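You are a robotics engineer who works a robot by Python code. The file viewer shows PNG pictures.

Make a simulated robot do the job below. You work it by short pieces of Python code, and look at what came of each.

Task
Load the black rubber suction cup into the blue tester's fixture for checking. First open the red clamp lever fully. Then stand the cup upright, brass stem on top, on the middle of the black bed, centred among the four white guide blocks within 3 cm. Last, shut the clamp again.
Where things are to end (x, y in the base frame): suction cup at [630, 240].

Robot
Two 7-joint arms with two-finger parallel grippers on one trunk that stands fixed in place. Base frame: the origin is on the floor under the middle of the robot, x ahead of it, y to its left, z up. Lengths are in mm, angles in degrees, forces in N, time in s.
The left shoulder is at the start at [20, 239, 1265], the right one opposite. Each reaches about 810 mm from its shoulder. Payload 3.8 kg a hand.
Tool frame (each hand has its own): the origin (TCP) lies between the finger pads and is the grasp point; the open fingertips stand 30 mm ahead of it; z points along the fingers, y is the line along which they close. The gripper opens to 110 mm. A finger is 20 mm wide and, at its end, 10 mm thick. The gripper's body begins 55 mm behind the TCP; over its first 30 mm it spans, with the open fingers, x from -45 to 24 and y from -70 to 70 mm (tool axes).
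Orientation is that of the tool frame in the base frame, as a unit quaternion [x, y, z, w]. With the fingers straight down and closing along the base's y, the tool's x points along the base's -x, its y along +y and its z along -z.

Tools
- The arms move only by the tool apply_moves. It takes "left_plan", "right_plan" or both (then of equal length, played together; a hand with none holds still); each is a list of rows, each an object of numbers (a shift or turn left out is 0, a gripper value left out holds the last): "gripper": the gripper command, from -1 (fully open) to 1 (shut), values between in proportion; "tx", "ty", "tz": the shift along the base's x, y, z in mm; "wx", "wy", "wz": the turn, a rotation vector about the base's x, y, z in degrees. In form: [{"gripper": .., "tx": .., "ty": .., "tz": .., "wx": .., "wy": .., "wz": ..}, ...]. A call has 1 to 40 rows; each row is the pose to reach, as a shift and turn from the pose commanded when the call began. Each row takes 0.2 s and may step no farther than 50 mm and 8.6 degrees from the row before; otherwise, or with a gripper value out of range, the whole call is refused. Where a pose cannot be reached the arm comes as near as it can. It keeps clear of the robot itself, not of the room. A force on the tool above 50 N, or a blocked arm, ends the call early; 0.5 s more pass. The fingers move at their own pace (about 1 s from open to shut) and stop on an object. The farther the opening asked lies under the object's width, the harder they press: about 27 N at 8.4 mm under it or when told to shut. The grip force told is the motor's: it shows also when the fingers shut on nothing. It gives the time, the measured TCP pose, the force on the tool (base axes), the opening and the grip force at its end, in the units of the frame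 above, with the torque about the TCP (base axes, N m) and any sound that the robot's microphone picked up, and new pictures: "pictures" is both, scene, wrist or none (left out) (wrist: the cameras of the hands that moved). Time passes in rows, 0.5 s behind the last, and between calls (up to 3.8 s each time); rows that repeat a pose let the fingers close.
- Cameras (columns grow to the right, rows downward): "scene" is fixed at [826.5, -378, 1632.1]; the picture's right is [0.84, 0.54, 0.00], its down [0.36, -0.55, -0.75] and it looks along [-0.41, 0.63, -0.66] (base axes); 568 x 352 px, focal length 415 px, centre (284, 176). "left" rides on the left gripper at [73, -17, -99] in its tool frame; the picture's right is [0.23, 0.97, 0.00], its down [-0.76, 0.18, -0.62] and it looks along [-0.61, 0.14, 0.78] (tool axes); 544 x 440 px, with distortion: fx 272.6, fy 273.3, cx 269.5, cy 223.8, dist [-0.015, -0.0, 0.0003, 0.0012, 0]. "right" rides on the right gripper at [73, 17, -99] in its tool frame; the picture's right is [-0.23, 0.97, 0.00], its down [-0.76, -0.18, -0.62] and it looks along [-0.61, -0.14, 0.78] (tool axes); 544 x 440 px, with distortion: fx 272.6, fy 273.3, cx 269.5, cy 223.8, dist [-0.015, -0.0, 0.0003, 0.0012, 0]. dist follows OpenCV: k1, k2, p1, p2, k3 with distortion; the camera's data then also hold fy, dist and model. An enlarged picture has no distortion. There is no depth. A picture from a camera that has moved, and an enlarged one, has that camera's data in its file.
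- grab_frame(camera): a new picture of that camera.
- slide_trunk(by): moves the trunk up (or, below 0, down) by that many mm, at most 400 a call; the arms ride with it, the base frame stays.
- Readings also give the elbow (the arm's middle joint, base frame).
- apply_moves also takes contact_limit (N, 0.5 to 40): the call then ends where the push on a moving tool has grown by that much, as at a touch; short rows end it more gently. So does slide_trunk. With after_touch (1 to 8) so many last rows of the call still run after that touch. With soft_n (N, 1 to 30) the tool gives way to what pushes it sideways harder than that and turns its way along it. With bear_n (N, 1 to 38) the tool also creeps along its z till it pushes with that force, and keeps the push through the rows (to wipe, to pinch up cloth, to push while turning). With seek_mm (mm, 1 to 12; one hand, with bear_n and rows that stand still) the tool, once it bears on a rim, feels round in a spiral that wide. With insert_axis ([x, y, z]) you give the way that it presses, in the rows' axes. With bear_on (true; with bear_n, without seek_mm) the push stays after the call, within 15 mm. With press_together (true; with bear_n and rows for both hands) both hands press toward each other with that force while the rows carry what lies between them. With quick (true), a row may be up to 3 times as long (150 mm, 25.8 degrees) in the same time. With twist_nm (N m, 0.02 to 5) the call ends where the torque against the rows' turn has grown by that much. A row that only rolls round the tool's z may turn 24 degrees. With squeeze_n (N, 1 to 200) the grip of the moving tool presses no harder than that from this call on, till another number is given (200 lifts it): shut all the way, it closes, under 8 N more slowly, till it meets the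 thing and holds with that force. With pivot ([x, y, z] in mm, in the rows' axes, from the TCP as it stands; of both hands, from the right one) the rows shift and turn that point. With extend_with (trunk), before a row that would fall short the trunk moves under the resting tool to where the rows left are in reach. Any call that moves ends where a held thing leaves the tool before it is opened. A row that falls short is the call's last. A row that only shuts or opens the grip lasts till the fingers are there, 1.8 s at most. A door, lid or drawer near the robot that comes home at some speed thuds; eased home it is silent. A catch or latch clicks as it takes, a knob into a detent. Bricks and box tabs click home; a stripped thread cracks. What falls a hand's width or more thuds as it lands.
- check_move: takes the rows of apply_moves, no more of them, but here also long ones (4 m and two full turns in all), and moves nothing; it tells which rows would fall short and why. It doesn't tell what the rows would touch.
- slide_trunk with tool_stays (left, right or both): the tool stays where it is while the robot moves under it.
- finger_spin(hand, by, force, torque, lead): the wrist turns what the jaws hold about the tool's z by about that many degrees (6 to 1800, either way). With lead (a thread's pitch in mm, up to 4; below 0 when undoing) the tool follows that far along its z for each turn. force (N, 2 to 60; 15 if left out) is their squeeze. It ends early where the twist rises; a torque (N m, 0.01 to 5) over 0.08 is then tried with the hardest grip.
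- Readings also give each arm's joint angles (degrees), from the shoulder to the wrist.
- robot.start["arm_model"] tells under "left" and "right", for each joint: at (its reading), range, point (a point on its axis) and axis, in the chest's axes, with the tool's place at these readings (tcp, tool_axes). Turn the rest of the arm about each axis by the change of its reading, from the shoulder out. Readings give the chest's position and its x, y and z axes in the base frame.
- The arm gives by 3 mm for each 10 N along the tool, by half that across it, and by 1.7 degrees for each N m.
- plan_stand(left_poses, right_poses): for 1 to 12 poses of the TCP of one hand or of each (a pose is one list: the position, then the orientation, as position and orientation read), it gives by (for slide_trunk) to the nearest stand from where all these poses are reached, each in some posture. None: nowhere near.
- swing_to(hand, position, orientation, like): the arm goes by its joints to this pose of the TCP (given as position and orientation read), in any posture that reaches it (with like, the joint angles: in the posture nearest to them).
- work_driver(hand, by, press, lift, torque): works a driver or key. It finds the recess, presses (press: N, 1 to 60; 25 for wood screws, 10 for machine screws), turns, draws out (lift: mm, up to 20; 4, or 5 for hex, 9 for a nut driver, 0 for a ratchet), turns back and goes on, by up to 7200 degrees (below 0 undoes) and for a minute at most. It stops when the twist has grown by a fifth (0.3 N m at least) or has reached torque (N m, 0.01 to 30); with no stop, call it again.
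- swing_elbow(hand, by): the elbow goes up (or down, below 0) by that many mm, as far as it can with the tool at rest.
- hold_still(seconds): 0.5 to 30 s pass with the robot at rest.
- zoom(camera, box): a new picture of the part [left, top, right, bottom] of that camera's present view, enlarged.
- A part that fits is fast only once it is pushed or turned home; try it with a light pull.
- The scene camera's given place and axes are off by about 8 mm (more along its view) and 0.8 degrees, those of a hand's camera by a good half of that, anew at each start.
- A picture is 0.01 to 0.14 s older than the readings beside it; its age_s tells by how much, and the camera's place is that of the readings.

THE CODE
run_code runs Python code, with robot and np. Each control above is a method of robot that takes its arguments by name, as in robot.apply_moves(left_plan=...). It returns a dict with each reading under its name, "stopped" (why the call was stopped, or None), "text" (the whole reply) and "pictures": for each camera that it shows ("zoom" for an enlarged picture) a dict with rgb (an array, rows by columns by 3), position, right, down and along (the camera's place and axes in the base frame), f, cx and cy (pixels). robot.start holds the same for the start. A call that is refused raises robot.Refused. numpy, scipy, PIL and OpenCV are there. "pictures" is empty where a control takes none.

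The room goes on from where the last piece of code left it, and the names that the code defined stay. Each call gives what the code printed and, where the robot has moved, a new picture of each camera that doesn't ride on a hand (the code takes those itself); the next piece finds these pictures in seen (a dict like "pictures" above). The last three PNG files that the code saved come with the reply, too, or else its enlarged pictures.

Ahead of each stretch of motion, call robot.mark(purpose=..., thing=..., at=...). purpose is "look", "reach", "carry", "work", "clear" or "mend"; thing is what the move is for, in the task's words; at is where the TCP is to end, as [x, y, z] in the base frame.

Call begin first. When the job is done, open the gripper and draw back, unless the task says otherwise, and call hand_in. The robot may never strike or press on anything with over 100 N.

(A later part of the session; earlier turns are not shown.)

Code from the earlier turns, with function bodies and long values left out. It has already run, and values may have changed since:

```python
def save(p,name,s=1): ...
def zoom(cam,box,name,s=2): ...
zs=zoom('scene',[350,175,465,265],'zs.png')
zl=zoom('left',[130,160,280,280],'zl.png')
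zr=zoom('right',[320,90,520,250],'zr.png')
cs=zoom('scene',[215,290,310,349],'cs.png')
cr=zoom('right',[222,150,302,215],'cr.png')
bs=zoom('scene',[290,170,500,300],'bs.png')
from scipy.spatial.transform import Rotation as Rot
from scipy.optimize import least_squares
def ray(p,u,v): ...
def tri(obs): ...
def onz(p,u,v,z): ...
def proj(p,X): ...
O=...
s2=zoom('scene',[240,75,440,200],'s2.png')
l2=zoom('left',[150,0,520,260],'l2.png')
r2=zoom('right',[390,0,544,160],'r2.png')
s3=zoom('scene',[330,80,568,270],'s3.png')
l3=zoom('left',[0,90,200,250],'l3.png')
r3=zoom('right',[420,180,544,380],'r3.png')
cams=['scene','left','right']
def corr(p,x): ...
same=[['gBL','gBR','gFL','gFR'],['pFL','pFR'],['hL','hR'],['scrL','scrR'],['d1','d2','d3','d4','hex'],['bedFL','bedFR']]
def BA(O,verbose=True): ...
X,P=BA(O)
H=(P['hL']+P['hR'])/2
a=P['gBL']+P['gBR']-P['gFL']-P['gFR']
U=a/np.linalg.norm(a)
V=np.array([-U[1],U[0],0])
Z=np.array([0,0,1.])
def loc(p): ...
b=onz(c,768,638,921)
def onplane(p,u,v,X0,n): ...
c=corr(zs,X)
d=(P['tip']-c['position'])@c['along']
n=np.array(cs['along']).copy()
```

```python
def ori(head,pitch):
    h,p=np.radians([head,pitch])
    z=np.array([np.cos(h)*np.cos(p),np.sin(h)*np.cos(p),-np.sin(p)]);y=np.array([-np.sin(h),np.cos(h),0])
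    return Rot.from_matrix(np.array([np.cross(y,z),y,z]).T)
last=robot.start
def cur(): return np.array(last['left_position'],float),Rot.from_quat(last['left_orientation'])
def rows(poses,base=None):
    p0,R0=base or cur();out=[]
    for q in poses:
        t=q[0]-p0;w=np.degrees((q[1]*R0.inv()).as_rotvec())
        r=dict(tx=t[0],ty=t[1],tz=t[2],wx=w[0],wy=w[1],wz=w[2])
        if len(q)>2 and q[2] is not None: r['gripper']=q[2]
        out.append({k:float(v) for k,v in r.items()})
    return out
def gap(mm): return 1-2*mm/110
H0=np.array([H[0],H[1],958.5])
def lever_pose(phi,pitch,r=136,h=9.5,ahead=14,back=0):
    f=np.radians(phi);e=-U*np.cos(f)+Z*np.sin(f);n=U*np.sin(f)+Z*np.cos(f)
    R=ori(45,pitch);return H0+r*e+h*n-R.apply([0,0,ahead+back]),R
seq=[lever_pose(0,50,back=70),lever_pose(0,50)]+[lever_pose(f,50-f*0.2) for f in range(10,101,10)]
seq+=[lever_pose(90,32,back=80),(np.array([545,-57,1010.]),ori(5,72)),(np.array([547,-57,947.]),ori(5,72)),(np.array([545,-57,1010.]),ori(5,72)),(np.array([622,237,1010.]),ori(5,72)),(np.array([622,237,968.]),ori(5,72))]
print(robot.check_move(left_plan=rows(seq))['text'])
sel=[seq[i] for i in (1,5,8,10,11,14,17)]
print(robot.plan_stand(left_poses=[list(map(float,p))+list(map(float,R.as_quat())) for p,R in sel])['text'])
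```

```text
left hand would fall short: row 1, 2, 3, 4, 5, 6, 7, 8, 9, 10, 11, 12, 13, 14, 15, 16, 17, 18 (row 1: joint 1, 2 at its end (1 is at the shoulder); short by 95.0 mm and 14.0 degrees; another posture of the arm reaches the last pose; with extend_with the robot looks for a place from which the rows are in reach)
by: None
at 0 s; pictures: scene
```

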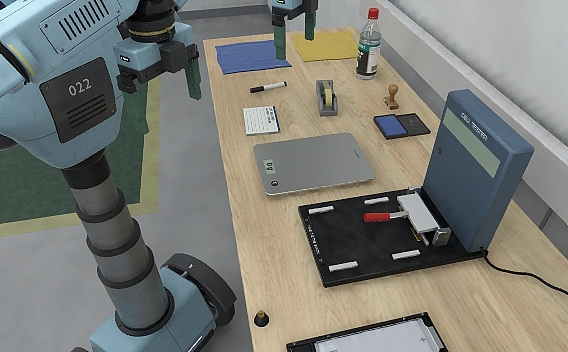

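```python
AM=robot.start['arm_model']
def fk(q,hand='left',chest=np.array([1.1,0.3,1263.8]),pts=False):
    m=AM[hand];R=np.eye(3);t=np.zeros(3);pp=[]
    for i in range(7):
        p=np.array(m['point'][i]);pp.append(R@p+t+chest)
        Ri=Rot.from_rotvec(np.array(m['axis'][i])/np.linalg.norm(m['axis'][i])*np.radians(q[i]-m['at'][i])).as_matrix()
        t=t+R@(p-Ri@p);R=R@Ri
    out=(R@np.array(m['tcp'])+t+chest,Rot.from_matrix(R@np.array(m['tool_axes']).T))
    return out+(np.array(pp),) if pts else out
def ik(p,R,q0,hand='left',dz=0,w=0.01):
    rg=np.array(AM[hand]['range']);ch=np.array([1.1,0.3,1263.8+dz])
    def f(q):
        a,b=fk(q,hand,ch);return np.r_[a-p,300*(b*R.inv()).as_rotvec(),w*(q-q0)]
    s=least_squares(f,np.clip(q0,rg[:,0]+1,rg[:,1]-1),bounds=(rg[:,0],rg[:,1]),max_nfev=60)
    return s.x,np.linalg.norm(s.fun[:6]),fk(s.x,hand,ch,True)[2]
print(fk(np.zeros(7),pts=True)[2], fk(np.zeros(7))[0],fk(np.zeros(7))[1].as_matrix())
for e in (2,10,20,30,40,50,60):
    pp=fk([0,0,0,e,0,0,0],pts=True)[2];print(e,np.linalg.norm(pp[5]-pp[1]))
rng=np.random.default_rng(0);rg=np.array(AM['left']['range'])
for name,i in (('closed',1),('open80',9),('cup',14)):
    print(name)
    for k in range(12):
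        q,e,pp=ik(*seq[i],rng.uniform(rg[:,0],rg[:,1]))
        if e<2: print(q,round(e,1),'elbow',pp[3],'wrist',pp[5])
```

```text
[[  21.1  170.1 1263.8]
 [  21.1  239.1 1263.8]
 [  21.1  239.1 1167.1]
 [  50.7  239.   941.4]
 [  21.1  239.1  846.1]
 [  21.1  239.1  643.7]
 [  21.1  239.   588.7]] [ 21.2 239.  453.7] [[-1.  0.  0.]
 [ 0.  1. -0.]
 [-0. -0. -1.]]
2 621.0050945866249
10 622.8646086159185
20 620.9287335189954
30 614.2747338755756
40 602.9534989094195
50 587.0516382326008
60 566.690864370913
closed
[ 101.8    8.  -147.    66.6   80.9  -54.4  114. ] 0.0 elbow [ 340.9  268.3 1305.3] wrist [ 546.1  147.6 1124.3]
[  66.8   21.3  -74.3   66.6 -152.5   86.7  -90. ] 0.0 elbow [ 309.8  329.5 1148.5] wrist [ 546.1  147.6 1124.2]
[  84.6   21.  -107.8   66.6 -128.4   75.3  -76.1] 0.0 elbow [ 330.   328.2 1225.2] wrist [ 546.1  147.6 1124.2]
[  44.9  -23.    19.9   66.6  124.8   73.  -142.5] 0.0 elbow [ 253.   122.3 1070.3] wrist [ 546.1  147.6 1124.2]
[ 55.   15.4 -50.1  66.6   8.  -90.9  77. ] 0.0 elbow [ 291.6  302.6 1097.6] wrist [ 546.1  147.6 1124.3]
open80
[104.4 -16.9 147.   49.7 155.1 -28.4  81.8] 0.0 elbow [ 330.7  161.1 1317.6] wrist [ 605.3  206.9 1208.2]
[103.1 -18.6 141.7  49.7 164.  -27.6  77.1] 0.0 elbow [ 329.7  153.7 1311.6] wrist [ 605.3  206.9 1208.2]
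[104.1 -17.3 145.9  49.7 157.  -28.2  80.8] 0.0 elbow [ 330.5  159.4 1316.4] wrist [ 605.3  206.9 1208.2]
[ 61.1   1.1 -10.3  49.6 -33.2 -73.6  51. ] 0.0 elbow [ 317.5  239.8 1133.5] wrist [ 605.3  206.9 1208.2]
[  99.5   15.6 -129.5   49.6   61.2  -62.4   97.1] 0.0 elbow [ 336.6  303.7 1297.2] wrist [ 605.3  206.9 1208.1]
[ 61.    0.7  -9.3  49.6 -34.  -73.4  50.6] 0.0 elbow [ 317.4  238.  1133.2] wrist [ 605.3  206.9 1208.2]
cup
[  93.3  -10.9 -127.9   57.4  -84.2   54.4 -103.8] 0.0 elbow [ 333.8  155.1 1263.3] wrist [ 488.4  -62.1 1127.7]
[ 55.  -10.4 -53.8  57.4  22.7 -89.8  54.7] 0.0 elbow [ 287.5  157.5 1098.8] wrist [ 488.5  -62.1 1127.7]
[  84.1   -6.  -109.2   57.4   76.7  -65.5   75.4] 0.0 elbow [ 336.1  177.7 1221.2] wrist [ 488.5  -62.1 1127.7]
at 0 s; pictures: none, as the robot has not moved
```

```python
q0=np.array(robot.start['left_joint angles'])
pre=lever_pose(0,48,back=90)
for seed in ([55,15,-50,66,8,-90,77],[67,21,-74,66,28,-87,90],[85,21,-108,66,52,-75,104]):
    q1,e,pp=ik(*pre,np.array(seed,float));print(q1,e,pre[0])
    for t in np.linspace(0,1,9):
        p,R,pp=fk(q0+(q1-q0)*t,pts=True);a=cur()[0];d=pre[0]-a;s=np.clip((p-a)@d/(d@d),0,1)
        print('  ',p,'dev',round(np.linalg.norm(p-a-s*d)),'elbow',pp[3],'wrist',pp[5])
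for f,pt in ((0,48),(45,40),(70,33),(80,30),(90,30),(90,25),(100,25),(100,20)):
    p,R=lever_pose(f,pt);print(f,pt,robot.plan_stand(left_poses=[list(map(float,p))+list(map(float,R.as_quat()))])['text'],ik(p,R,np.array([67,21,-74,66,28,-87,90.]))[:2])
```

```text
[  55.9   15.2  -50.5   82.9    6.9 -107.3   79. ] 0.0008435346797315254 [ 589.7  191.2 1045.3]
   [ 368.8  371.7 1273. ] dev 1 elbow [  97.8  496.9 1444. ] wrist [ 368.8  371.8 1463. ]
   [ 366.9  472.  1241.4] dev 105 elbow [  62.9  537.1 1383.2] wrist [ 349.8  467.  1430.5]
   [ 361.6  539.2 1179.5] dev 192 elbow [  48.4  558.5 1309.6] wrist [ 340.3  529.9 1368.1]
   [ 368.4  563.7 1101.5] dev 258 elbow [  57.3  559.4 1233.1] wrist [ 350.8  551.4 1290.3]
   [ 394.9  545.2 1027.2] dev 291 elbow [  88.6  539.8 1164.5] wrist [ 383.   527.7 1216. ]
   [440.1 489.9 975. ] dev 281 elbow [ 137.   501.  1112.8] wrist [ 429.2  461.  1162.5]
   [496.2 407.1 957.9] dev 226 elbow [ 194.   445.7 1084.2] wrist [ 474.8  359.4 1140.6]
   [551.2 305.3 981.7] dev 130 elbow [ 249.8  377.7 1081.2] wrist [ 503.   234.7 1151.3]
   [ 589.7  191.2 1045.3] dev 0 elbow [ 294.3  301.4 1101.6] wrist [ 499.7  101.3 1186.5]
[  69.9   22.3  -73.4   82.9   28.4 -102.4   95. ] 0.0008446923714295025 [ 589.7  191.2 1045.3]
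   [ 368.8  371.7 1273. ] dev 1 elbow [  97.8  496.9 1444. ] wrist [ 368.8  371.8 1463. ]
   [ 361.9  469.  1239.7] dev 103 elbow [  60.   535.7 1387.7] wrist [ 348.7  469.5 1429.2]
   [ 354.4  529.  1175.4] dev 186 elbow [  45.2  557.4 1318.1] wrist [ 339.5  532.  1364.8]
   [ 362.3  543.8 1096.6] dev 246 elbow [  56.6  560.5 1246.6] wrist [ 352.9  549.5 1286.3]
   [ 391.3  516.3 1024.7] dev 272 elbow [  92.6  544.8 1184.6] wrist [ 389.1  519.6 1214.7]
   [437.6 456.4 977.3] dev 256 elbow [ 146.6  511.6 1142. ] wrist [ 437.6  447.  1167.1]
   [492.7 376.6 964. ] dev 201 elbow [ 208.8  463.2 1124.7] wrist [ 481.5  343.  1150.7]
   [546.8 286.6 987.6] dev 114 elbow [ 268.1  403.1 1133.7] wrist [ 504.9  222.5 1161.4]
   [ 589.7  191.2 1045.3] dev 0 elbow [ 314.3  335.  1165.6] wrist [ 499.7  101.3 1186.5]
[  91.9   22.2 -106.8   82.9   53.5  -88.   111.5] 0.0008759299010253516 [ 589.7  191.2 1045.3]
   [ 368.8  371.7 1273. ] dev 1 elbow [  97.8  496.9 1444. ] wrist [ 368.8  371.8 1463. ]
   [ 357.8  466.4 1233.9] dev 103 elbow [  54.5  536.5 1387.4] wrist [ 345.6  478.  1423.1]
   [ 351.5  513.5 1160.7] dev 182 elbow [  40.7  558.  1315.9] wrist [ 337.4  539.3 1348.4]
   [ 366.1  506.7 1077. ] dev 232 elbow [  59.8  560.  1245.4] wrist [ 358.   544.8 1263. ]
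   [ 401.   455.6 1008.2] dev 240 elbow [ 107.4  542.6 1191.3] wrist [ 402.8  495.9 1193.8]
   [446.2 380.2 969.1] dev 211 elbow [ 172.3  507.8 1165.1] wrist [ 453.4  405.8 1157.2]
   [493.2 302.7 962.6] dev 157 elbow [ 240.2  458.8 1171.3] wrist [ 490.1  295.6 1152.4]
   [540.7 238.5 987.3] dev 88 elbow [ 296.5  399.8 1207.5] wrist [ 503.6  187.9 1166.6]
   [ 589.7  191.2 1045.3] dev 0 elbow [ 330.4  334.9 1265.1] wrist [ 499.7  101.2 1186.5]
0 48 by: -100.0 (array([ 66.6,  21.3, -75.2,  67.3,  25.7, -86.8,  91.3]), np.float64(0.00011056782201352687))
45 40 by: 0.0 (array([ 74.6,  23.1, -75.2,  66.9,  23.8, -88.8,  86.2]), np.float64(0.00012359732928751642))
70 33 by: 0.0 (array([ 77.7,  22. , -77.2,  57.6,  19.6, -81.4,  83.6]), np.float64(0.0006505365902423283))
80 30 by: 0.0 (array([ 78.5,  20.6, -78.5,  51.6,  17.7, -76.6,  83.2]), np.float64(0.001210347929176234))
90 30 by: None (array([ 79.6,  17.9, -78.6,  42.2,  18.6, -70.6,  80.6]), np.float64(0.002591694516733187))
90 25 by: None (array([ 78.7,  18.6, -80.9,  44.6,  13.8, -70.7,  85.2]), np.float64(0.0021258007498370242))
100 25 by: None (array([ 79.7,  14.1, -81.6,  31.7,  15.1, -62.7,  82.9]), np.float64(0.005536331153971776))
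100 20 by: None (array([ 78.6,  14.7, -84.1,  33.8,  10.1, -63.1,  88.3]), np.float64(0.00467576632758249))
at 0 s; pictures: scene
```

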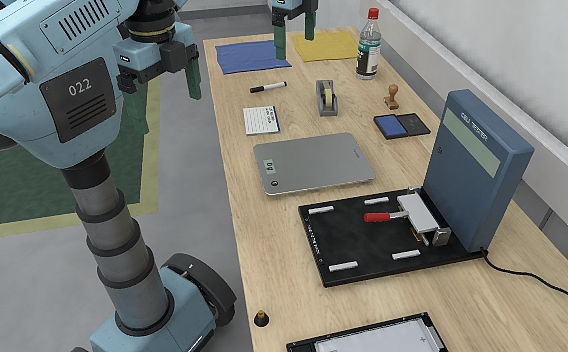

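```python
def lever_pose(phi,r=126,h=7.6,ahead=12,back=0,alpha=64,flip=False,rho=None):
    f=np.radians(phi);e=-U*np.cos(f)+Z*np.sin(f);n=U*np.sin(f)+Z*np.cos(f)
    c=H0+r*e+h*n
    f=np.radians(phi+10);e=-U*np.cos(f)+Z*np.sin(f);n=U*np.sin(f)+Z*np.cos(f)
    ro=np.radians(42+1.22*phi if rho is None else rho);al=np.radians(alpha)
    m=n*np.cos(ro)+V*np.sin(ro);z=-(np.cos(al)*e+np.sin(al)*m);y=V*np.cos(ro)-n*np.sin(ro)
    if flip:y=-y
    return c-z*(ahead+back),Rot.from_matrix(np.array([np.cross(y,z),y,z]).T)
for flip in (False,True):
    print('FLIP',flip)
    pre=lever_pose(0,back=90,flip=flip);print(pre[0])
    sols=[]
    for k in range(25):
        q,e,pp=ik(*pre,rng.uniform(rg[:,0],rg[:,1]))
        if e<1:
            dev=[];zz=[]
            for t in np.linspace(0,1,11):
                p,R=fk(q0+(q-q0)*t);a=cur()[0];d=pre[0]-a;s=np.clip((p-a)@d/(d@d),0,1);dev.append(np.linalg.norm(p-a-s*d));zz.append(p[2])
            sols.append((max(dev),min(zz),q,pp[3]))
    sols.sort(key=lambda s:s[0])
    for s in sols[:8]: print(round(s[0]),round(s[1]),s[2],s[3])
    q=sols[0][2]
    for f in range(0,101,20):
        q,e,pp=ik(*lever_pose(f,flip=flip),q);print('   ',f,q,round(e,1),pp[3],pp[5])
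```

```text
FLIP False
[ 579.8  268.  1041. ]
95 1041 [-59.  143.5  25.7  98.9  45.1 -14.4 160.9] [ 263.6  420.5 1378.3]
192 1029 [ 39.6  39.8 -30.6  98.9  43.9 -71.1  90.1] [ 204.6  434.  1081.7]
195 1022 [  97.1   53.4 -114.6   98.9   59.3  -35.6  123.6] [ 234.9  481.8 1278. ]
196 1021 [  98.6   53.  -116.6   98.9   59.3  -34.7  124.5] [ 236.   480.6 1282.5]
196 1014 [ 107.6   49.2 -130.    98.9   59.   -28.5  131.7] [ 243.9  468.5 1314.4]
198 1026 [  89.5   54.9 -104.    98.9   58.7  -40.   119.4] [ 229.7  486.6 1254.7]
198 1027 [  87.9   55.2 -101.8   98.9   58.5  -40.8  118.5] [ 228.7  487.2 1249.9]
206 1023 [ 31.6   7.7   4.6  98.9  20.  -90.3  59.8] [ 213.5  284.6 1007.4]
    0 [-66.  147.   26.6  90.4  38.9 -10.3 167.6] 51.0 [ 285.4  403.6 1352.6] [ 481.3  306.8 1148.3]
    20 [-66.  147.   20.5  85.9 103.4  16.9 128.4] 29.7 [ 284.5  406.1 1350.8] [ 487.2  346.9 1138.9]
    40 [-66.  147.   18.   85.3 116.5  30.4 145.8] 25.3 [ 284.1  407.1 1350.1] [ 484.6  360.1 1133.2]
    60 [-66.  147.   21.9  84.9 145.1  30.7 148.3] 21.0 [ 284.7  405.5 1351.2] [ 493.1  344.2 1145.5]
    80 [-66.  147.   23.3  77.2 164.   20.2 157.4] 54.1 [ 285.   404.9 1351.6] [ 519.3  362.3 1170.6]
    100 [-66.  147.   20.7  62.8 164.   -5.1 172. ] 148.8 [ 284.6  406.  1350.8] [ 548.7  419.6 1211.2]
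FLIP True
[ 579.8  268.  1041. ]
81 1041 [-62.  139.3  32.   98.9  52.7 -18.3 -31.1] [ 257.7  437.4 1361.4]
90 1041 [-59.8 142.3  27.5  98.9  47.8 -15.5 -23. ] [ 261.9  425.6 1373.7]
192 1030 [ 44.5  45.  -39.9  98.9  47.4 -66.2 -84.8] [ 206.6  453.6 1107.5]
192 1029 [ 39.4  39.5 -30.1  98.9  43.7 -71.4 -90.2] [ 204.6  432.6 1080.2]
196 1020 [ 101.3   52.1 -120.6   98.9   59.4  -33.   -53.6] [ 238.1  477.8 1291.6]
256 1041 [  38.7   38.7  -28.8   98.9 -136.8   72.1   89. ] [ 204.4  429.3 1076.6]
259 1041 [  45.    45.4  -40.7   98.9 -132.3   65.8   95.6] [ 206.8  455.1 1109.8]
260 1041 [  31.4   15.    -2.1   98.9 -154.    87.2   67. ] [ 209.   321.2 1013.2]
    0 [-66.  147.   26.6  90.4  38.9 -10.3 -12.4] 51.0 [ 285.4  403.6 1352.6] [ 481.4  306.9 1148.3]
    20 [-66.  147.   20.5  85.9 103.4  16.9 -51.6] 29.7 [ 284.5  406.1 1350.8] [ 487.3  347.  1139. ]
    40 [-66.  147.   18.   85.3 116.5  30.4 -34.2] 25.3 [ 284.1  407.1 1350.1] [ 484.6  360.2 1133.2]
    60 [-66.  147.   21.9  84.9 145.1  30.7 -31.7] 21.0 [ 284.7  405.5 1351.2] [ 493.1  344.2 1145.5]
    80 [-66.  147.   23.3  77.2 164.   20.2 -22.6] 54.1 [ 285.   405.  1351.6] [ 519.3  362.4 1170.6]
    100 [-66.  147.   38.8  70.4  74.  -36.2  85. ] 73.3 [ 286.7  399.2 1356.8] [ 554.6  326.6 1245.2]
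at 0 s; pictures: none, as the robot has not moved
```

```python
for flip,seed in ((False,[55,50,-56,99,53,-58,102]),(True,[55,50,-56,99,53,-58,-78]),(True,[88,55,-102,99,58,-41,-61])):
    q,e,pp=ik(*lever_pose(0,back=90,flip=flip),np.array(seed,float));print(flip,q)
    for f in range(0,101,10):
        q,e,pp=ik(*lever_pose(f,flip=flip),q)
        if f%20==0:print('   ',f,q,round(e,1),pp[3],pp[5])
    if flip:
        for p,R in seq[-5:]:
            q,e,pp=ik(p,R,q);print('   ',p,q,round(e,1),pp[3],pp[5])
def hull(g=18):
    pts=[[x,y,z] for x in(-10,10) for y in(-g/2-10,g/2+10) for z in (30,)]
    pts+=[[x,y,z] for x in(-45,24) for y in(-70,70) for z in (-55,-85,-120)]
    pts+=[[x,y,z] for x in(50,95) for y in(-42,10) for z in (-80,-130)]
    pts+=[[x,y,z] for x in(-60,) for y in(-25,25) for z in (-60,-120)]
    return np.array(pts,float)
for f in (0,30,60,70,80,90,100):
    p,R=lever_pose(f,flip=True);L=np.array([loc(x) for x in p+R.apply(hull(36))])
    print(f,p,'tips umax',L[:4,0].max().round(),'body umax',L[4:,0].max().round(),'zmin',L[:4,2].min().round(),L[4:,2].min().round(),robot.plan_stand(left_poses=[list(map(float,p))+list(map(float,R.as_quat()))])['text'])
```

```text
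False [ 54.8  51.2 -56.1  98.9  51.9 -58.6 102.5]
    0 [ 55.   39.1 -59.4  78.4  49.9 -49.7  95.2] 0.0 [ 247.9  422.7 1123.4] [ 514.9  288.1 1114.3]
    20 [ 48.4  42.3 -47.7  78.3  69.8 -36.8  97.6] 0.0 [ 223.7  439.8 1110.5] [ 506.9  343.7 1116. ]
    40 [ 42.3  40.3 -37.   78.9  68.4 -28.  120.5] 0.0 [ 211.6  434.  1089.1] [ 500.2  358.4 1111.5]
    60 [ 37.5  27.4 -17.5  79.9  37.2 -36.2 158.5] 0.0 [ 220.   379.5 1050.4] [ 506.1  339.9 1128.2]
    80 [ 45.8   2.3  10.4  72.4   1.6 -54.2 172. ] 0.0 [ 272.   257.5 1060. ] [ 543.8  311.7 1172.5]
    100 [ 92.2 -15.7 106.5  48.1 -90.  -34.4 172. ] 20.2 [ 339.3  179.4 1267.7] [ 606.1  306.2 1220.7]
True [ 54.8  51.2 -56.1  98.9  51.9 -58.6 -77.6]
    0 [ 55.   39.1 -59.4  78.3  49.9 -49.7 -84.8] 0.0 [ 247.9  422.6 1123.5] [ 515.   288.2 1114.4]
    20 [ 48.4  42.3 -47.7  78.3  69.8 -36.8 -82.4] 0.0 [ 223.7  439.8 1110.5] [ 506.9  343.7 1116. ]
    40 [ 42.3  40.3 -37.   78.9  68.5 -28.  -59.5] 0.0 [ 211.7  434.  1089.1] [ 500.2  358.4 1111.5]
    60 [ 37.4  27.4 -17.5  79.9  37.2 -36.1 -21.5] 0.0 [ 220.   379.5 1050.4] [ 506.1  340.  1128.2]
    80 [ 45.4  14.6  -7.5  72.4   9.  -53.    8.4] 0.0 [ 264.7  316.5 1065.1] [ 543.8  311.8 1172.4]
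    100 [ 69.4   8.2  -7.8  35.3  -7.  -62.7  32. ] 0.0 [ 330.7  280.9 1178.7] [ 625.8  298.1 1224.2]
    [ 545.  -57. 1010.] [  55.8  -13.   -44.4   63.2   16.7 -100.1   50.6] 0.0 [ 288.7  146.1 1107.1] [ 486.5  -62.1 1190.7]
    [547. -57. 947.] [ 51.8 -13.  -46.5  57.4  15.  -91.2  50.6] 0.0 [ 276.8  145.6 1088.6] [ 488.5  -62.1 1127.7]
    [ 545.  -57. 1010.] [  55.8  -13.   -44.4   63.2   16.7 -100.1   50.6] 0.0 [ 288.7  146.2 1107.1] [ 486.5  -62.1 1190.7]
    [ 622.  237. 1010.] [ 54.8  17.2 -30.7  68.   29.3 -95.1  24.7] 0.0 [ 291.   319.9 1104.2] [ 563.5  231.9 1190.7]
    [622. 237. 968.] [ 51.8  16.7 -31.4  65.1  28.2 -89.6  24.2] 0.0 [ 282.8  316.9 1089.8] [ 563.5  231.9 1148.7]
True [  88.    55.1 -102.    98.9   58.5  -40.8  -61.4]
    0 [  81.    42.2 -102.9   78.4   60.8  -31.9  -66.2] 0.0 [ 275.   434.5 1216.8] [ 514.9  288.2 1114.4]
    20 [ 75.3  49.  -93.6  78.3  85.8 -15.8 -72.2] 0.0 [ 246.7  463.1 1202.6] [ 506.9  343.7 1116. ]
    40 [ 61.7  50.  -72.9  78.9  71.6 -10.8 -41. ] 0.0 [ 226.7  468.  1162.9] [ 500.2  358.4 1111.5]
    60 [ 44.4  38.6 -37.5  79.9  34.9 -28.1  -0.8] 0.0 [ 222.   426.  1091.9] [ 506.1  340.  1128.2]
    80 [ 49.3  26.3 -26.8  72.4  15.9 -50.1  24.9] 0.0 [ 261.9  370.2 1091.5] [ 543.8  311.8 1172.5]
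    100 [ 71.1  13.5 -26.6  35.3   8.2 -62.6  38.9] 0.0 [ 329.1  301.6 1186.1] [ 625.8  298.1 1224.2]
    [ 545.  -57. 1010.] [ 60.5  -9.  -54.1  63.2  28.  -97.6  56.8] 0.0 [ 303.5  164.9 1123.9] [ 486.5  -62.1 1190.7]
    [547. -57. 947.] [ 56.4  -9.5 -56.6  57.4  25.7 -89.1  56.3] 0.0 [ 291.5  161.7 1103.4] [ 488.5  -62.1 1127.7]
    [ 545.  -57. 1010.] [ 60.5  -9.  -54.1  63.2  28.  -97.6  56.8] 0.0 [ 303.6  164.9 1124. ] [ 486.5  -62.1 1190.7]
    [ 622.  237. 1010.] [ 58.8  22.3 -42.   68.   39.2 -91.2  30.3] 0.0 [ 294.   343.1 1123.9] [ 563.5  231.9 1190.7]
    [622. 237. 968.] [ 55.7  21.6 -42.9  65.1  37.8 -86.   29.8] 0.0 [ 287.1  339.1 1108.7] [ 563.5  231.9 1148.7]
0 [638.1 249.9 974.9] tips umax -108.0 body umax -64.0 zmin 933.0 962.0 by: -100.0
30 [ 651.2  267.7 1033.1] tips umax -76.0 body umax -49.0 zmin 994.0 986.0 by: -100.0
60 [ 683.9  299.2 1074.8] tips umax -22.0 body umax -28.0 zmin 1049.0 998.0 by: -100.0
70 [ 698.3  312.  1083.5] tips umax -2.0 body umax -18.0 zmin 1060.0 1016.0 by: -100.0
80 [ 714.   325.5 1089.2] tips umax 19.0 body umax 0.0 zmin 1067.0 1039.0 by: -100.0
90 [ 730.8  339.6 1091.3] tips umax 39.0 body umax 17.0 zmin 1064.0 1058.0 by: 0.0
100 [ 748.   353.8 1089.8] tips umax 56.0 body umax 35.0 zmin 1059.0 1079.0 by: None
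at 0 s; pictures: scene
```

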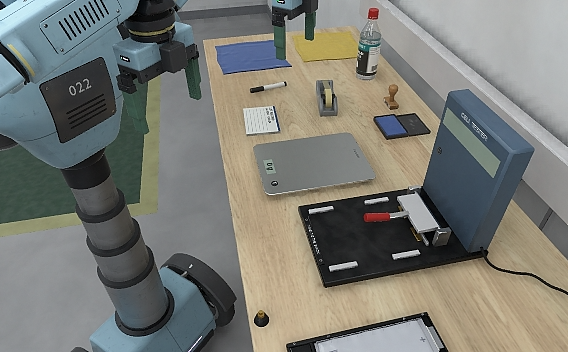

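```python
def LP(phi,**k): return lever_pose(phi,flip=True,**k)
fl=lambda a:[float(x) for x in a]
p,R=LP(0,back=85)
robot.mark(purpose='reach',thing='red clamp lever',at=fl(LP(0)[0]))
last=robot.swing_to(hand='left',position=fl(p),orientation=fl(R.as_quat()),like=[55,51,-56,98,52,-58,-78])
print(last['text'])
l4=zoom('left',[0,0,544,440],'l4.png');l4['cam']='left'
s4=zoom('scene',[260,110,500,290],'s4.png');s4['cam']='scene'
```

```text
time_s: 3.1
left_position: [582.8, 266.5, 1038.7]
left_orientation: [0.812, 0.456, 0.25, 0.265]
left_contact_force: [-0.4, 0.8, 0.1]
left_torque: [0.01, 0.0, -0.01]
left_finger_gap: 109.8
left_finger_force: 0.1
left_joint angles: [54.3, 50.2, -55.7, 97.6, 51.4, -58.4, -78.3]
left_elbow: [213.6, 470.7, 1148.8]
right_position: [355.7, -0.1, 1298.8]
right_orientation: [0.0, 1.0, 0.0, 0.0]
right_contact_force: [0.0, 0.7, 0.0]
right_torque: [-0.04, 0.02, -0.01]
right_finger_gap: 109.9
right_finger_force: 0.2
right_joint angles: [114.8, 12.9, -79.0, 93.1, -64.2, 104.0, -94.3]
right_elbow: [307.8, -280.5, 1401.7]
trunk travel left (down, up): [-361.0, 209.0]
chest position: [1.1, 0.3, 1264.3]
chest axes: [[1.0, -0.0001, 0.0], [0.0001, 1.0, 0.0], [0.0, 0.0, 1.0]]
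l4.png (442, 544, 3) 265.4 270.6 223.8
s4.png (352, 568, 3) 811.9 96.3 129.1
at 3 s; pictures: scene, l4.png, s4.png
```

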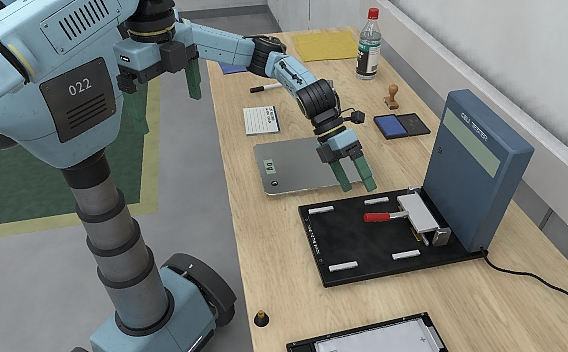

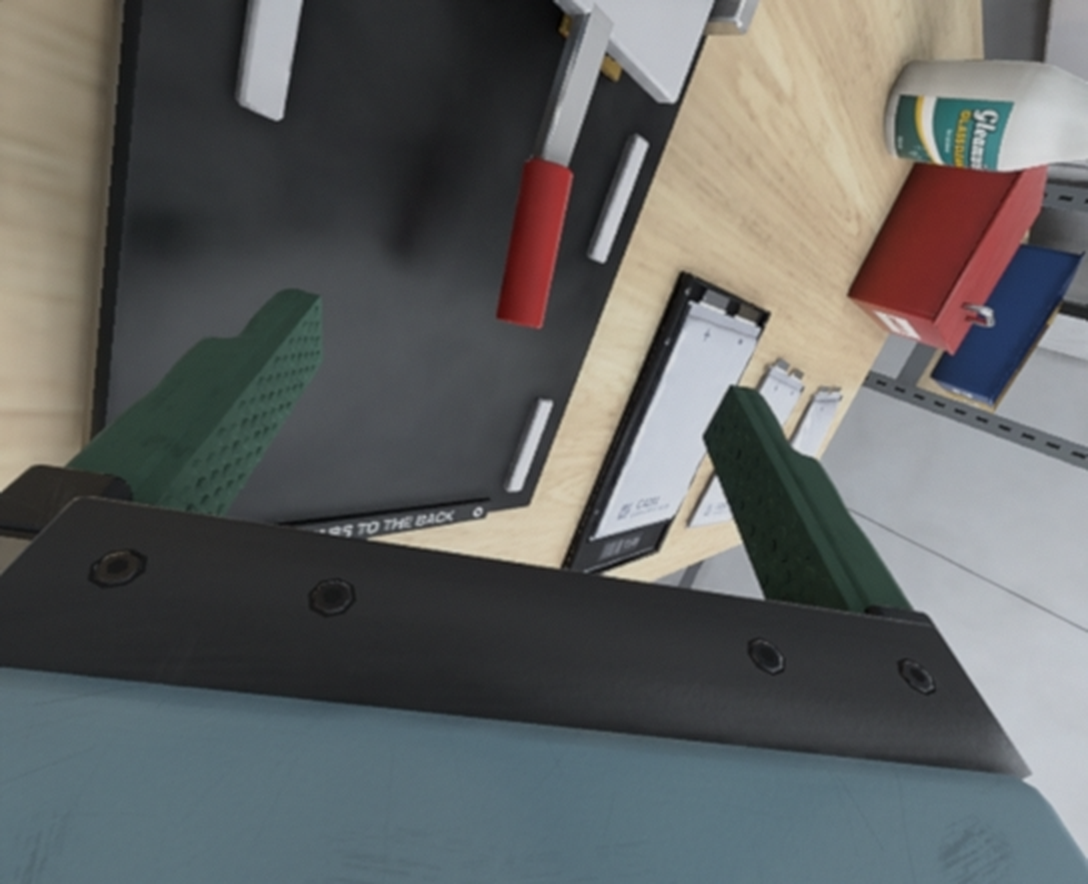

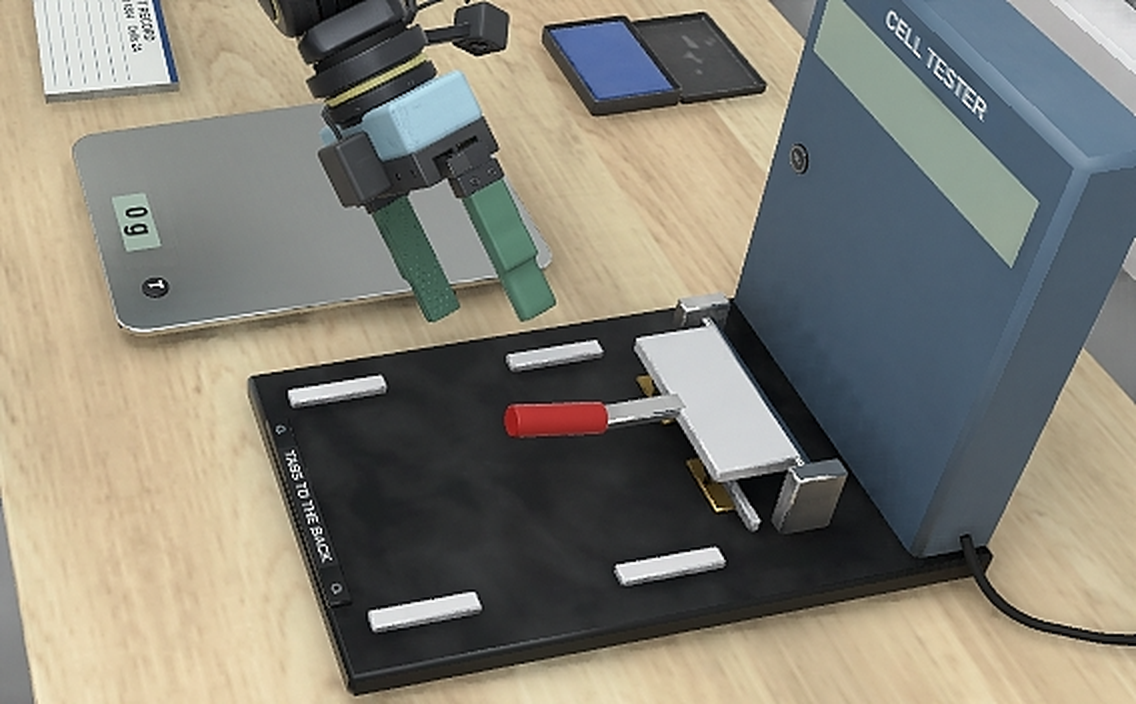

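```python
l5=zoom('left',[135,0,410,270],'l5.png');l5['cam']='left'
s5=zoom('scene',[325,160,435,230],'s5.png');s5['cam']='scene'
pose5=cur()
for x in (10,-10):
    for y in (-55,55):
        w=pose5[0]+pose5[1].apply([x,y,30]);print(x,y,proj(corr(l5,X),w),proj(l5,w),proj(corr(s5,X),w))
for k in ('tip','rbase','gBR','gFR','scrR','pFR','barend'): print(k,proj(corr(l5,X),P[k]))
```

```text
l5.png (442, 544, 3) 440.7 267.7 366.7
s5.png (352, 568, 3) 2087.9 -198.7 80.5
10 -55 [197.5 479. ] [198. 480.] [305.6 281.2]
10 55 [879.5 626. ] [869.7 623.1] [535.2 272.8]
-10 -55 [197.5 595.1] [198.5 594. ] [234.1 321.1]
-10 55 [827.4 718.9] [819.4 715.1] [456.3 317.7]
tip [516.1 542.5]
rbase [570.2 285.6]
gBR [679.7 341.5]
gFR [530.3 745.9]
scrR [443.9 851.5]
pFR [770.  174.2]
barend [662.7  35.3]
at 3 s; pictures: l5.png, s5.png
```

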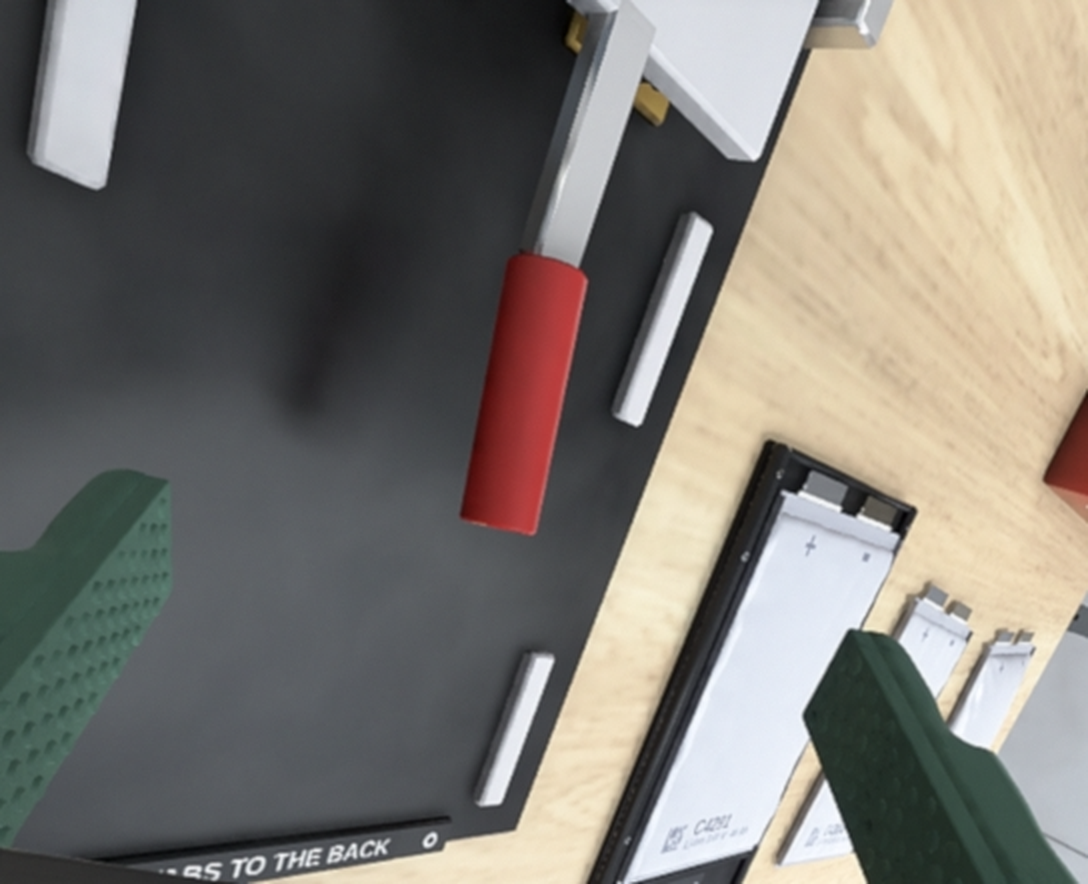

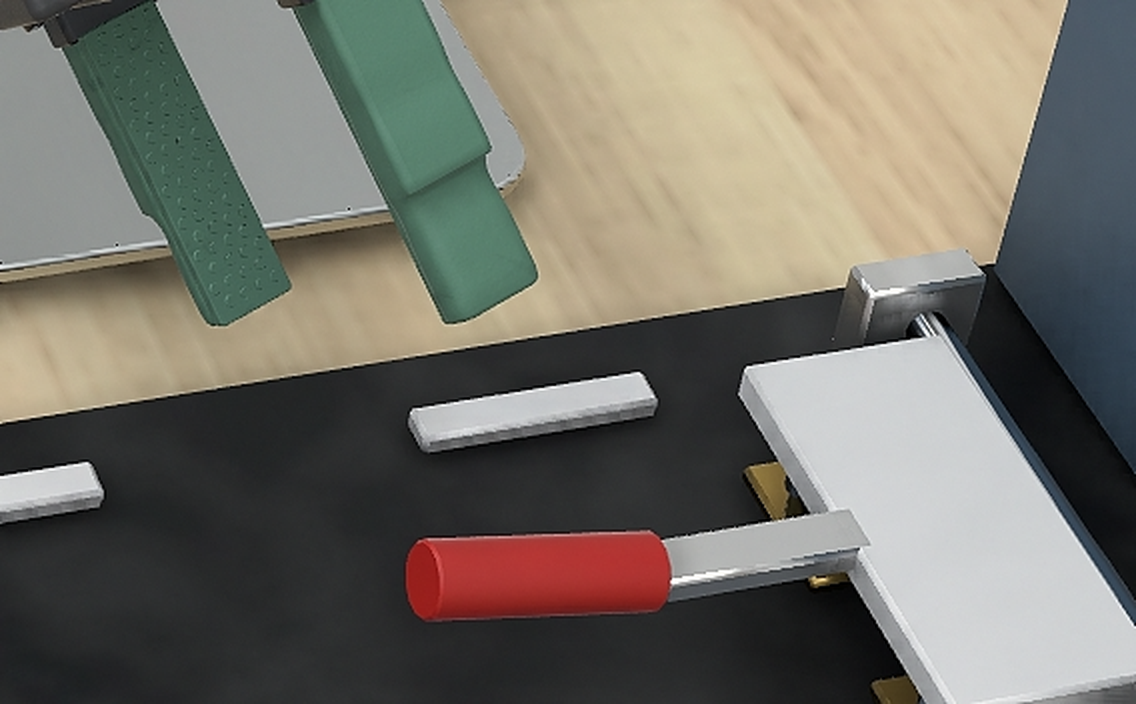

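```python
O['tip'].append((l5,498,526));O['rbase'].append((l5,548,268));O['gBR'].append((l5,668,317));O['gFR'].append((l5,517,730))
O['scrR'].append((l5,430,840));O['pFR'].append((l5,754,156));O['barend'].append((l5,641,14))
FT=[(l5,pose5,109.8,1,-1,169,482),(l5,pose5,109.8,-1,-1,172,588),(l5,pose5,109.8,1,1,851,629),(l5,pose5,109.8,-1,1,804,714),
(s5,pose5,109.8,1,-1,291,288),(s5,pose5,109.8,-1,-1,224,326),(s5,pose5,109.8,-1,1,447,323)]
def BA(O,show=None):
    keys=list(O)
    x0=np.r_[np.zeros(21),np.concatenate([tri(O[k])[0] for k in keys])]
    sig=np.array([5,5,8,.5,.5,.5]+[2.7,2.7,4,.28,.28,.28]*2+[.7,.7,.7])
    def res(x):
        r=list(x[:21]/sig);P=dict(zip(keys,x[21:].reshape(-1,3)));cache={}
        for k in keys:
            for p,u,v in O[k]:
                if id(p) not in cache: cache[id(p)]=corr(p,x)
                r+=list((proj(cache[id(p)],P[k])-[u,v])/1.8)
        for g in same:
            z=np.array([P[k][2] for k in g]); r+=list((z-z.mean())/0.4)
        for p,ps,g,sx,sy,u,v in FT:
            if id(p) not in cache: cache[id(p)]=corr(p,x)
            w=ps[0]+ps[1].apply([sx*(9.3+x[18]),sy*(g/2+x[19]),30+x[20]])
            r+=list((proj(cache[id(p)],w)-[u,v])/2)
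        return np.array(r)
    s=least_squares(res,x0,loss='soft_l1',f_scale=2)
    P=dict(zip(keys,s.x[21:].reshape(-1,3)))
    C=np.linalg.inv(s.jac.T@s.jac);sd=np.sqrt(np.diag(C))[21:].reshape(-1,3)
    print(np.round(s.x[:21],2).tolist(),s.cost,s.fun[-2*len(FT):]*2)
    for k,e in zip(keys,sd):
        if show is None or k in show: print(k,P[k],e,[np.round(np.linalg.norm(proj(corr(p,s.x),P[k])-[u,v]),1).item() for p,u,v in O[k]])
    return s.x[:21],P
X,P=BA(O,show=list(O)[:16]+['btn'])
print('centre',np.mean([P[k] for k in same[0]],0),'hinge',(P['hL']+P['hR'])/2)
```

```text
[-1.13, 4.86, -8.12, 0.39, -0.4, 0.35, 2.78, -0.24, 0.03, -0.05, 0.3, -0.13, 3.21, 0.46, -9.49, -0.04, 0.49, 0.24, 0.04, 0.85, 0.11] 38.11776992851494 [ 0.7  0.1 -0.2  0.8 -0.4 -0.5  0.4 -0.1 -0.1  0.3  0.4 -0.7 -0.  -0. ]
gBL [619.  341.8 928.1] [0.7 0.5 0.8] [0.8, 2.2, 1.8]
gBR [738.3 223.2 928.2] [0.8 0.7 0.8] [0.9, 4.9, 6.3]
gFL [520.4 242.5 928.2] [0.6 0.5 0.8] [0.9, 1.5, 1.6]
gFR [639.5 124.2 928.1] [0.7 0.8 0.8] [1.8, 2.8, 1.9]
tip [633.1 236.9 968.9] [0.6 0.4 0.7] [0.7, 1.1, 0.8]
rbase [672.1 275.5 959.1] [0.7 0.5 0.8] [1.8, 0.8, 1.8]
pFL [664.8 346.5 959.4] [0.8 0.6 0.8] [4.0, 2.7, 3.9]
pFR [742.4 269.7 960. ] [0.8 0.6 0.7] [1.0, 1.4, 0.4]
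postL [689.4 392.3 967.9] [0.8 0.6 0.9] [1.9, 0.7, 1.2]
hL [696.4 382.1 961.7] [0.8 0.6 0.9] [1.7, 1.4, 2.7]
hR [778.3 300.  961.9] [0.9 0.7 0.8] [0.9, 1.5]
barend [706.2 309.3 962. ] [0.8 0.5 0.8] [0.6, 1.4, 1.1]
cuptop [556.9 -55.7 929.6] [0.8 0.9 1.1] [0.5, 0.5]
cupbase [556.8 -55.7 899.7] [0.8 1.  1.1] [0.6, 0.6]
bedFL [465.3 229.6 919.7] [0.7 0.9 1.2] [3.1, 2.1]
bedFR [625.6  70.6 919.8] [0.8 0.9 1.1] [1.9, 1.8]
btn [ 713.   429.2 1063. ] [1.2 1.4 1.4] [2.1, 1.0]
centre [629.3 232.9 928.2] hinge [737.3 341.  961.8]
at 3 s; pictures: none, as the robot has not moved
```

```python
H=(P['hL']+P['hR'])/2
U=np.array([1,1,0])/2**.5;V=np.array([-1,1,0])/2**.5
for k in ('tip','rbase','postL','pFL','pFR','btn'): print(k,loc(P[k]))
h1=zoom('scene',[400,180,430,202],'h1.png');h1['cam']='scene'
print(loc(onplane(corr(s5,X),925,328,H+62.5*V,V)))
H0=np.array([H[0],H[1],959.])
print(robot.check_move(left_plan=rows([LP(0)]+[LP(f) for f in range(10,91,10)]))['text'])
```

```text
tip [-147.3    0.1  968.9]
rbase [-92.5  -0.2 959.1]
postL [  2.4  70.2 967.9]
pFL [-47.4  55.1 959.4]
pFR [-46.9 -54.  960. ]
btn [  45.1   79.6 1063. ]
h1.png (352, 568, 3) 6643.2 -1812.0 -64.0
[  3.1  62.5 956. ]
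every row is in reach
at 3 s; pictures: scene, h1.png
```

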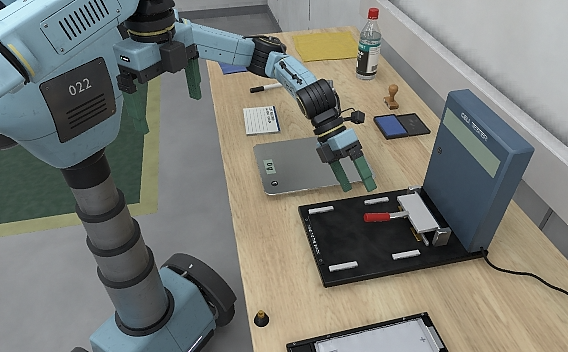

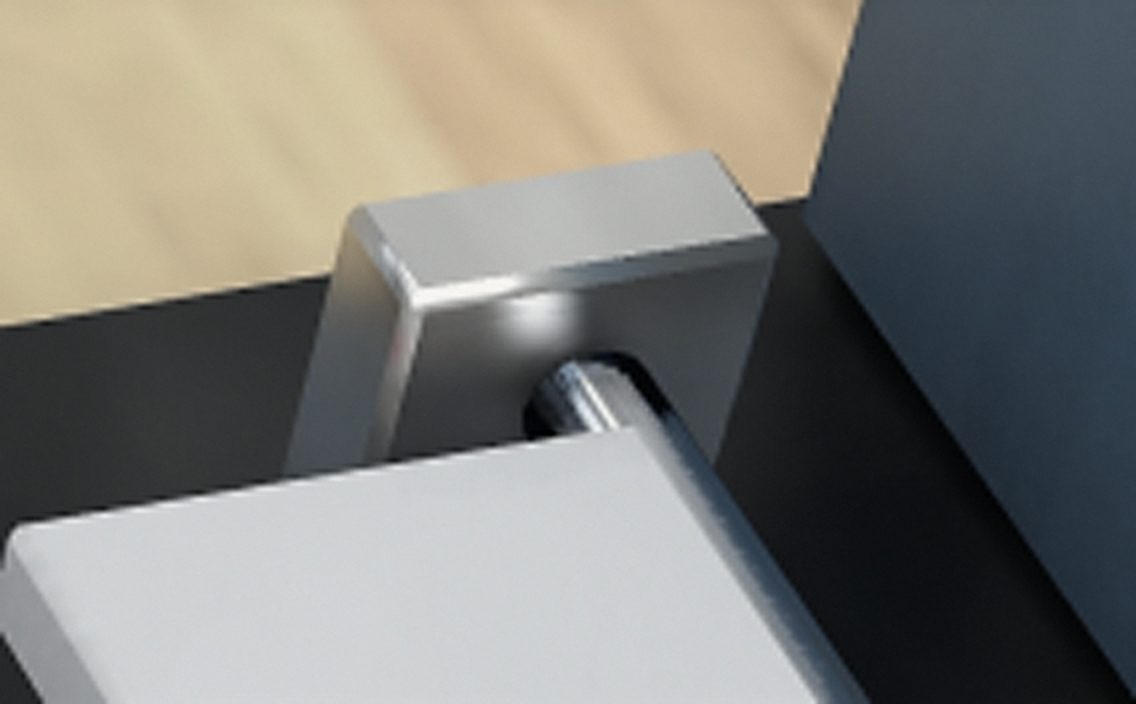

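```python
H0=np.array([H[0],H[1],956.])+2.5*U;H=H0.copy()
def LP(phi,**k):
    k={'r':128,'h':9.0,'ahead':13,**k}
    return lever_pose(phi,flip=True,**k)
def show(r):
    print('t',r['time_s'],'stopped',r['stopped'],'pos',r['left_position'],'F',r['left_contact_force'],'T',r['left_torque'],'gap',r['left_finger_gap'],'grip',r['left_finger_force'],'q',r['left_joint angles'],'elbow',r['left_elbow'],'chest',r['chest position'][2])
    for l in r['text'].split('\n'):
        if not l.startswith(('left_','right_','time_s','trunk','chest')): print('  ',l)
def move(poses,**k):
    global last
    last=robot.apply_moves(left_plan=rows(poses),**k);show(last);return last
ease=lambda t:t*t*(3-2*t)
robot.mark(purpose='reach',thing='red clamp lever',at=fl(LP(0)[0]))
ps=[LP(0,back=85*(1-ease(t)))+(gap(34),) for t in np.linspace(0,1,8)[1:]]+[LP(0)+(1,)]
move(ps,squeeze_n=14)
l6=zoom('left',[120,60,420,300],'l6.png');l6['cam']='left'
s6=zoom('scene',[320,150,480,260],'s6.png');s6['cam']='scene'
```

```text
t 7.4 stopped None pos [640.3, 255.2, 972.8] F [1.7, -1.2, 2.0] T [0.05, 0.03, 0.05] gap 18.0 grip 12.8 q [54.7, 38.7, -58.4, 76.6, 50.7, -49.4, -87.0] elbow [246.8, 420.9, 1124.0] chest 1264.3
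   left joints allow a turn about the tool's z of: [140.0, -320.0]
l6.png (442, 544, 3) 489.1 271.8 300.5
s6.png (352, 568, 3) 1328.6 -87.2 83.2
at 7 s; pictures: scene, l6.png, s6.png
```

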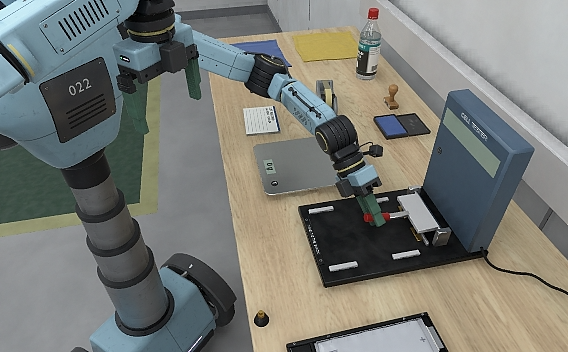

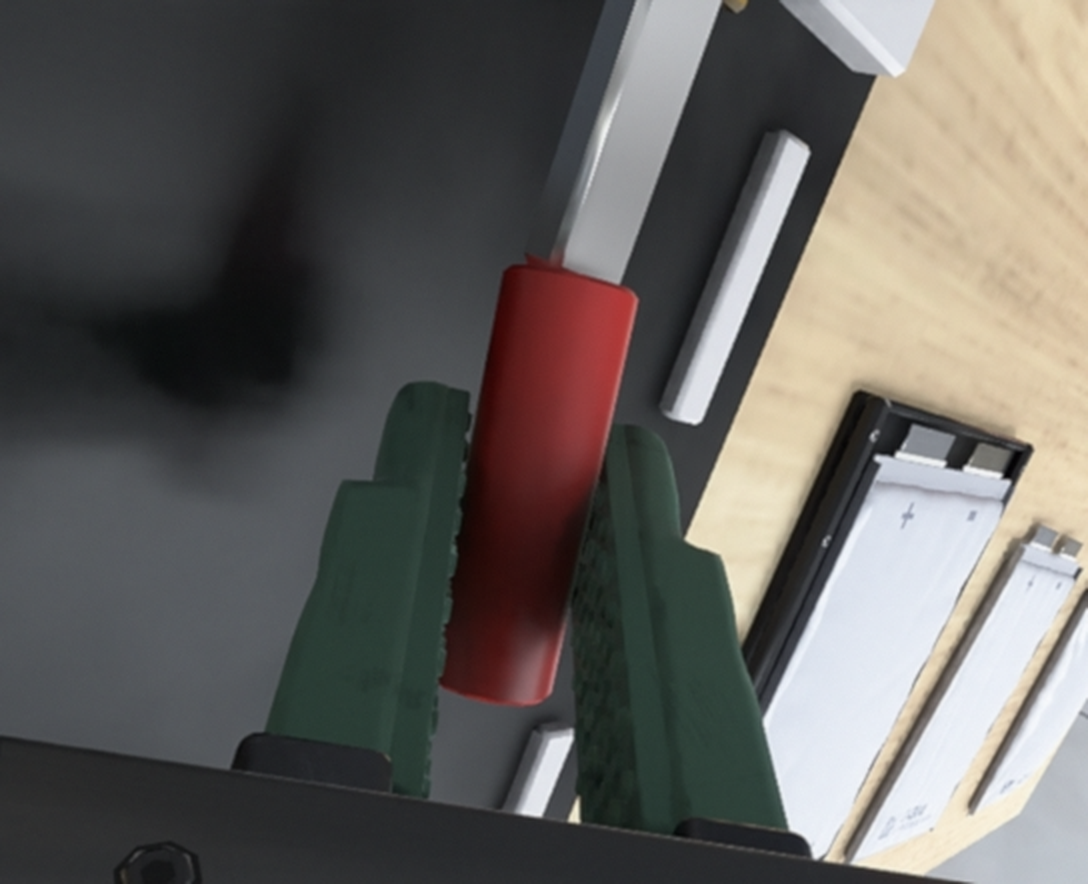

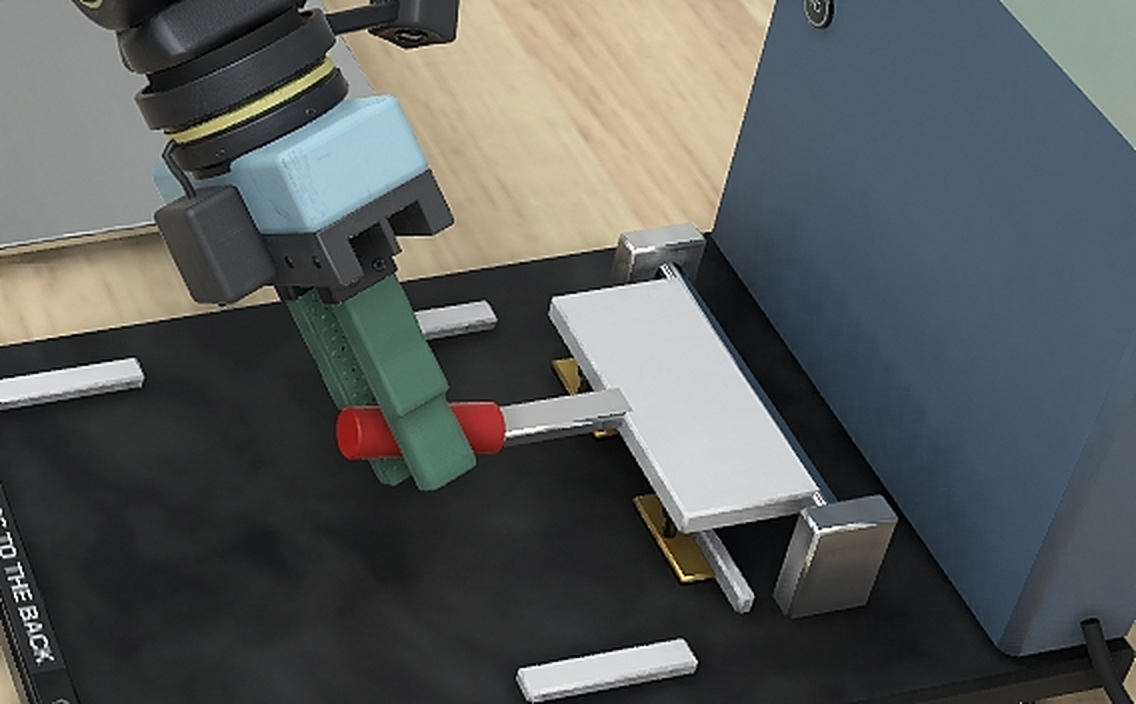

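```python
rho=lambda f:42+1.3*(max(f,0)-6*(1-np.exp(-max(f,0)/6)))
def ARC(f,**k): return LP(f,rho=rho(f),**k)
robot.mark(purpose='work',thing='red clamp lever',at=fl(ARC(50)[0]))
move([ARC(f) for f in np.linspace(0,50,21)[1:]],contact_limit=25)
l7=zoom('left',[120,60,420,300],'l7.png');l7['cam']='left'
s7=zoom('scene',[320,120,500,260],'s7.png');s7['cam']='scene'
```

```text
t 12.2 stopped None pos [674.4, 294.9, 1063.1] F [-1.1, -0.5, -3.9] T [-0.11, 0.44, -0.07] gap 18.1 grip 14.4 q [44.2, 39.5, -35.7, 76.0, 66.5, -28.5, -46.2] elbow [220.5, 430.4, 1094.2] chest 1263.4
   left joints allow a turn about the tool's z of: [320.0, -330.0]
l7.png (442, 544, 3) 489.1 271.8 300.5
s7.png (352, 568, 3) 1043.9 -32.8 140.8
at 12 s; pictures: scene, l7.png, s7.png
```

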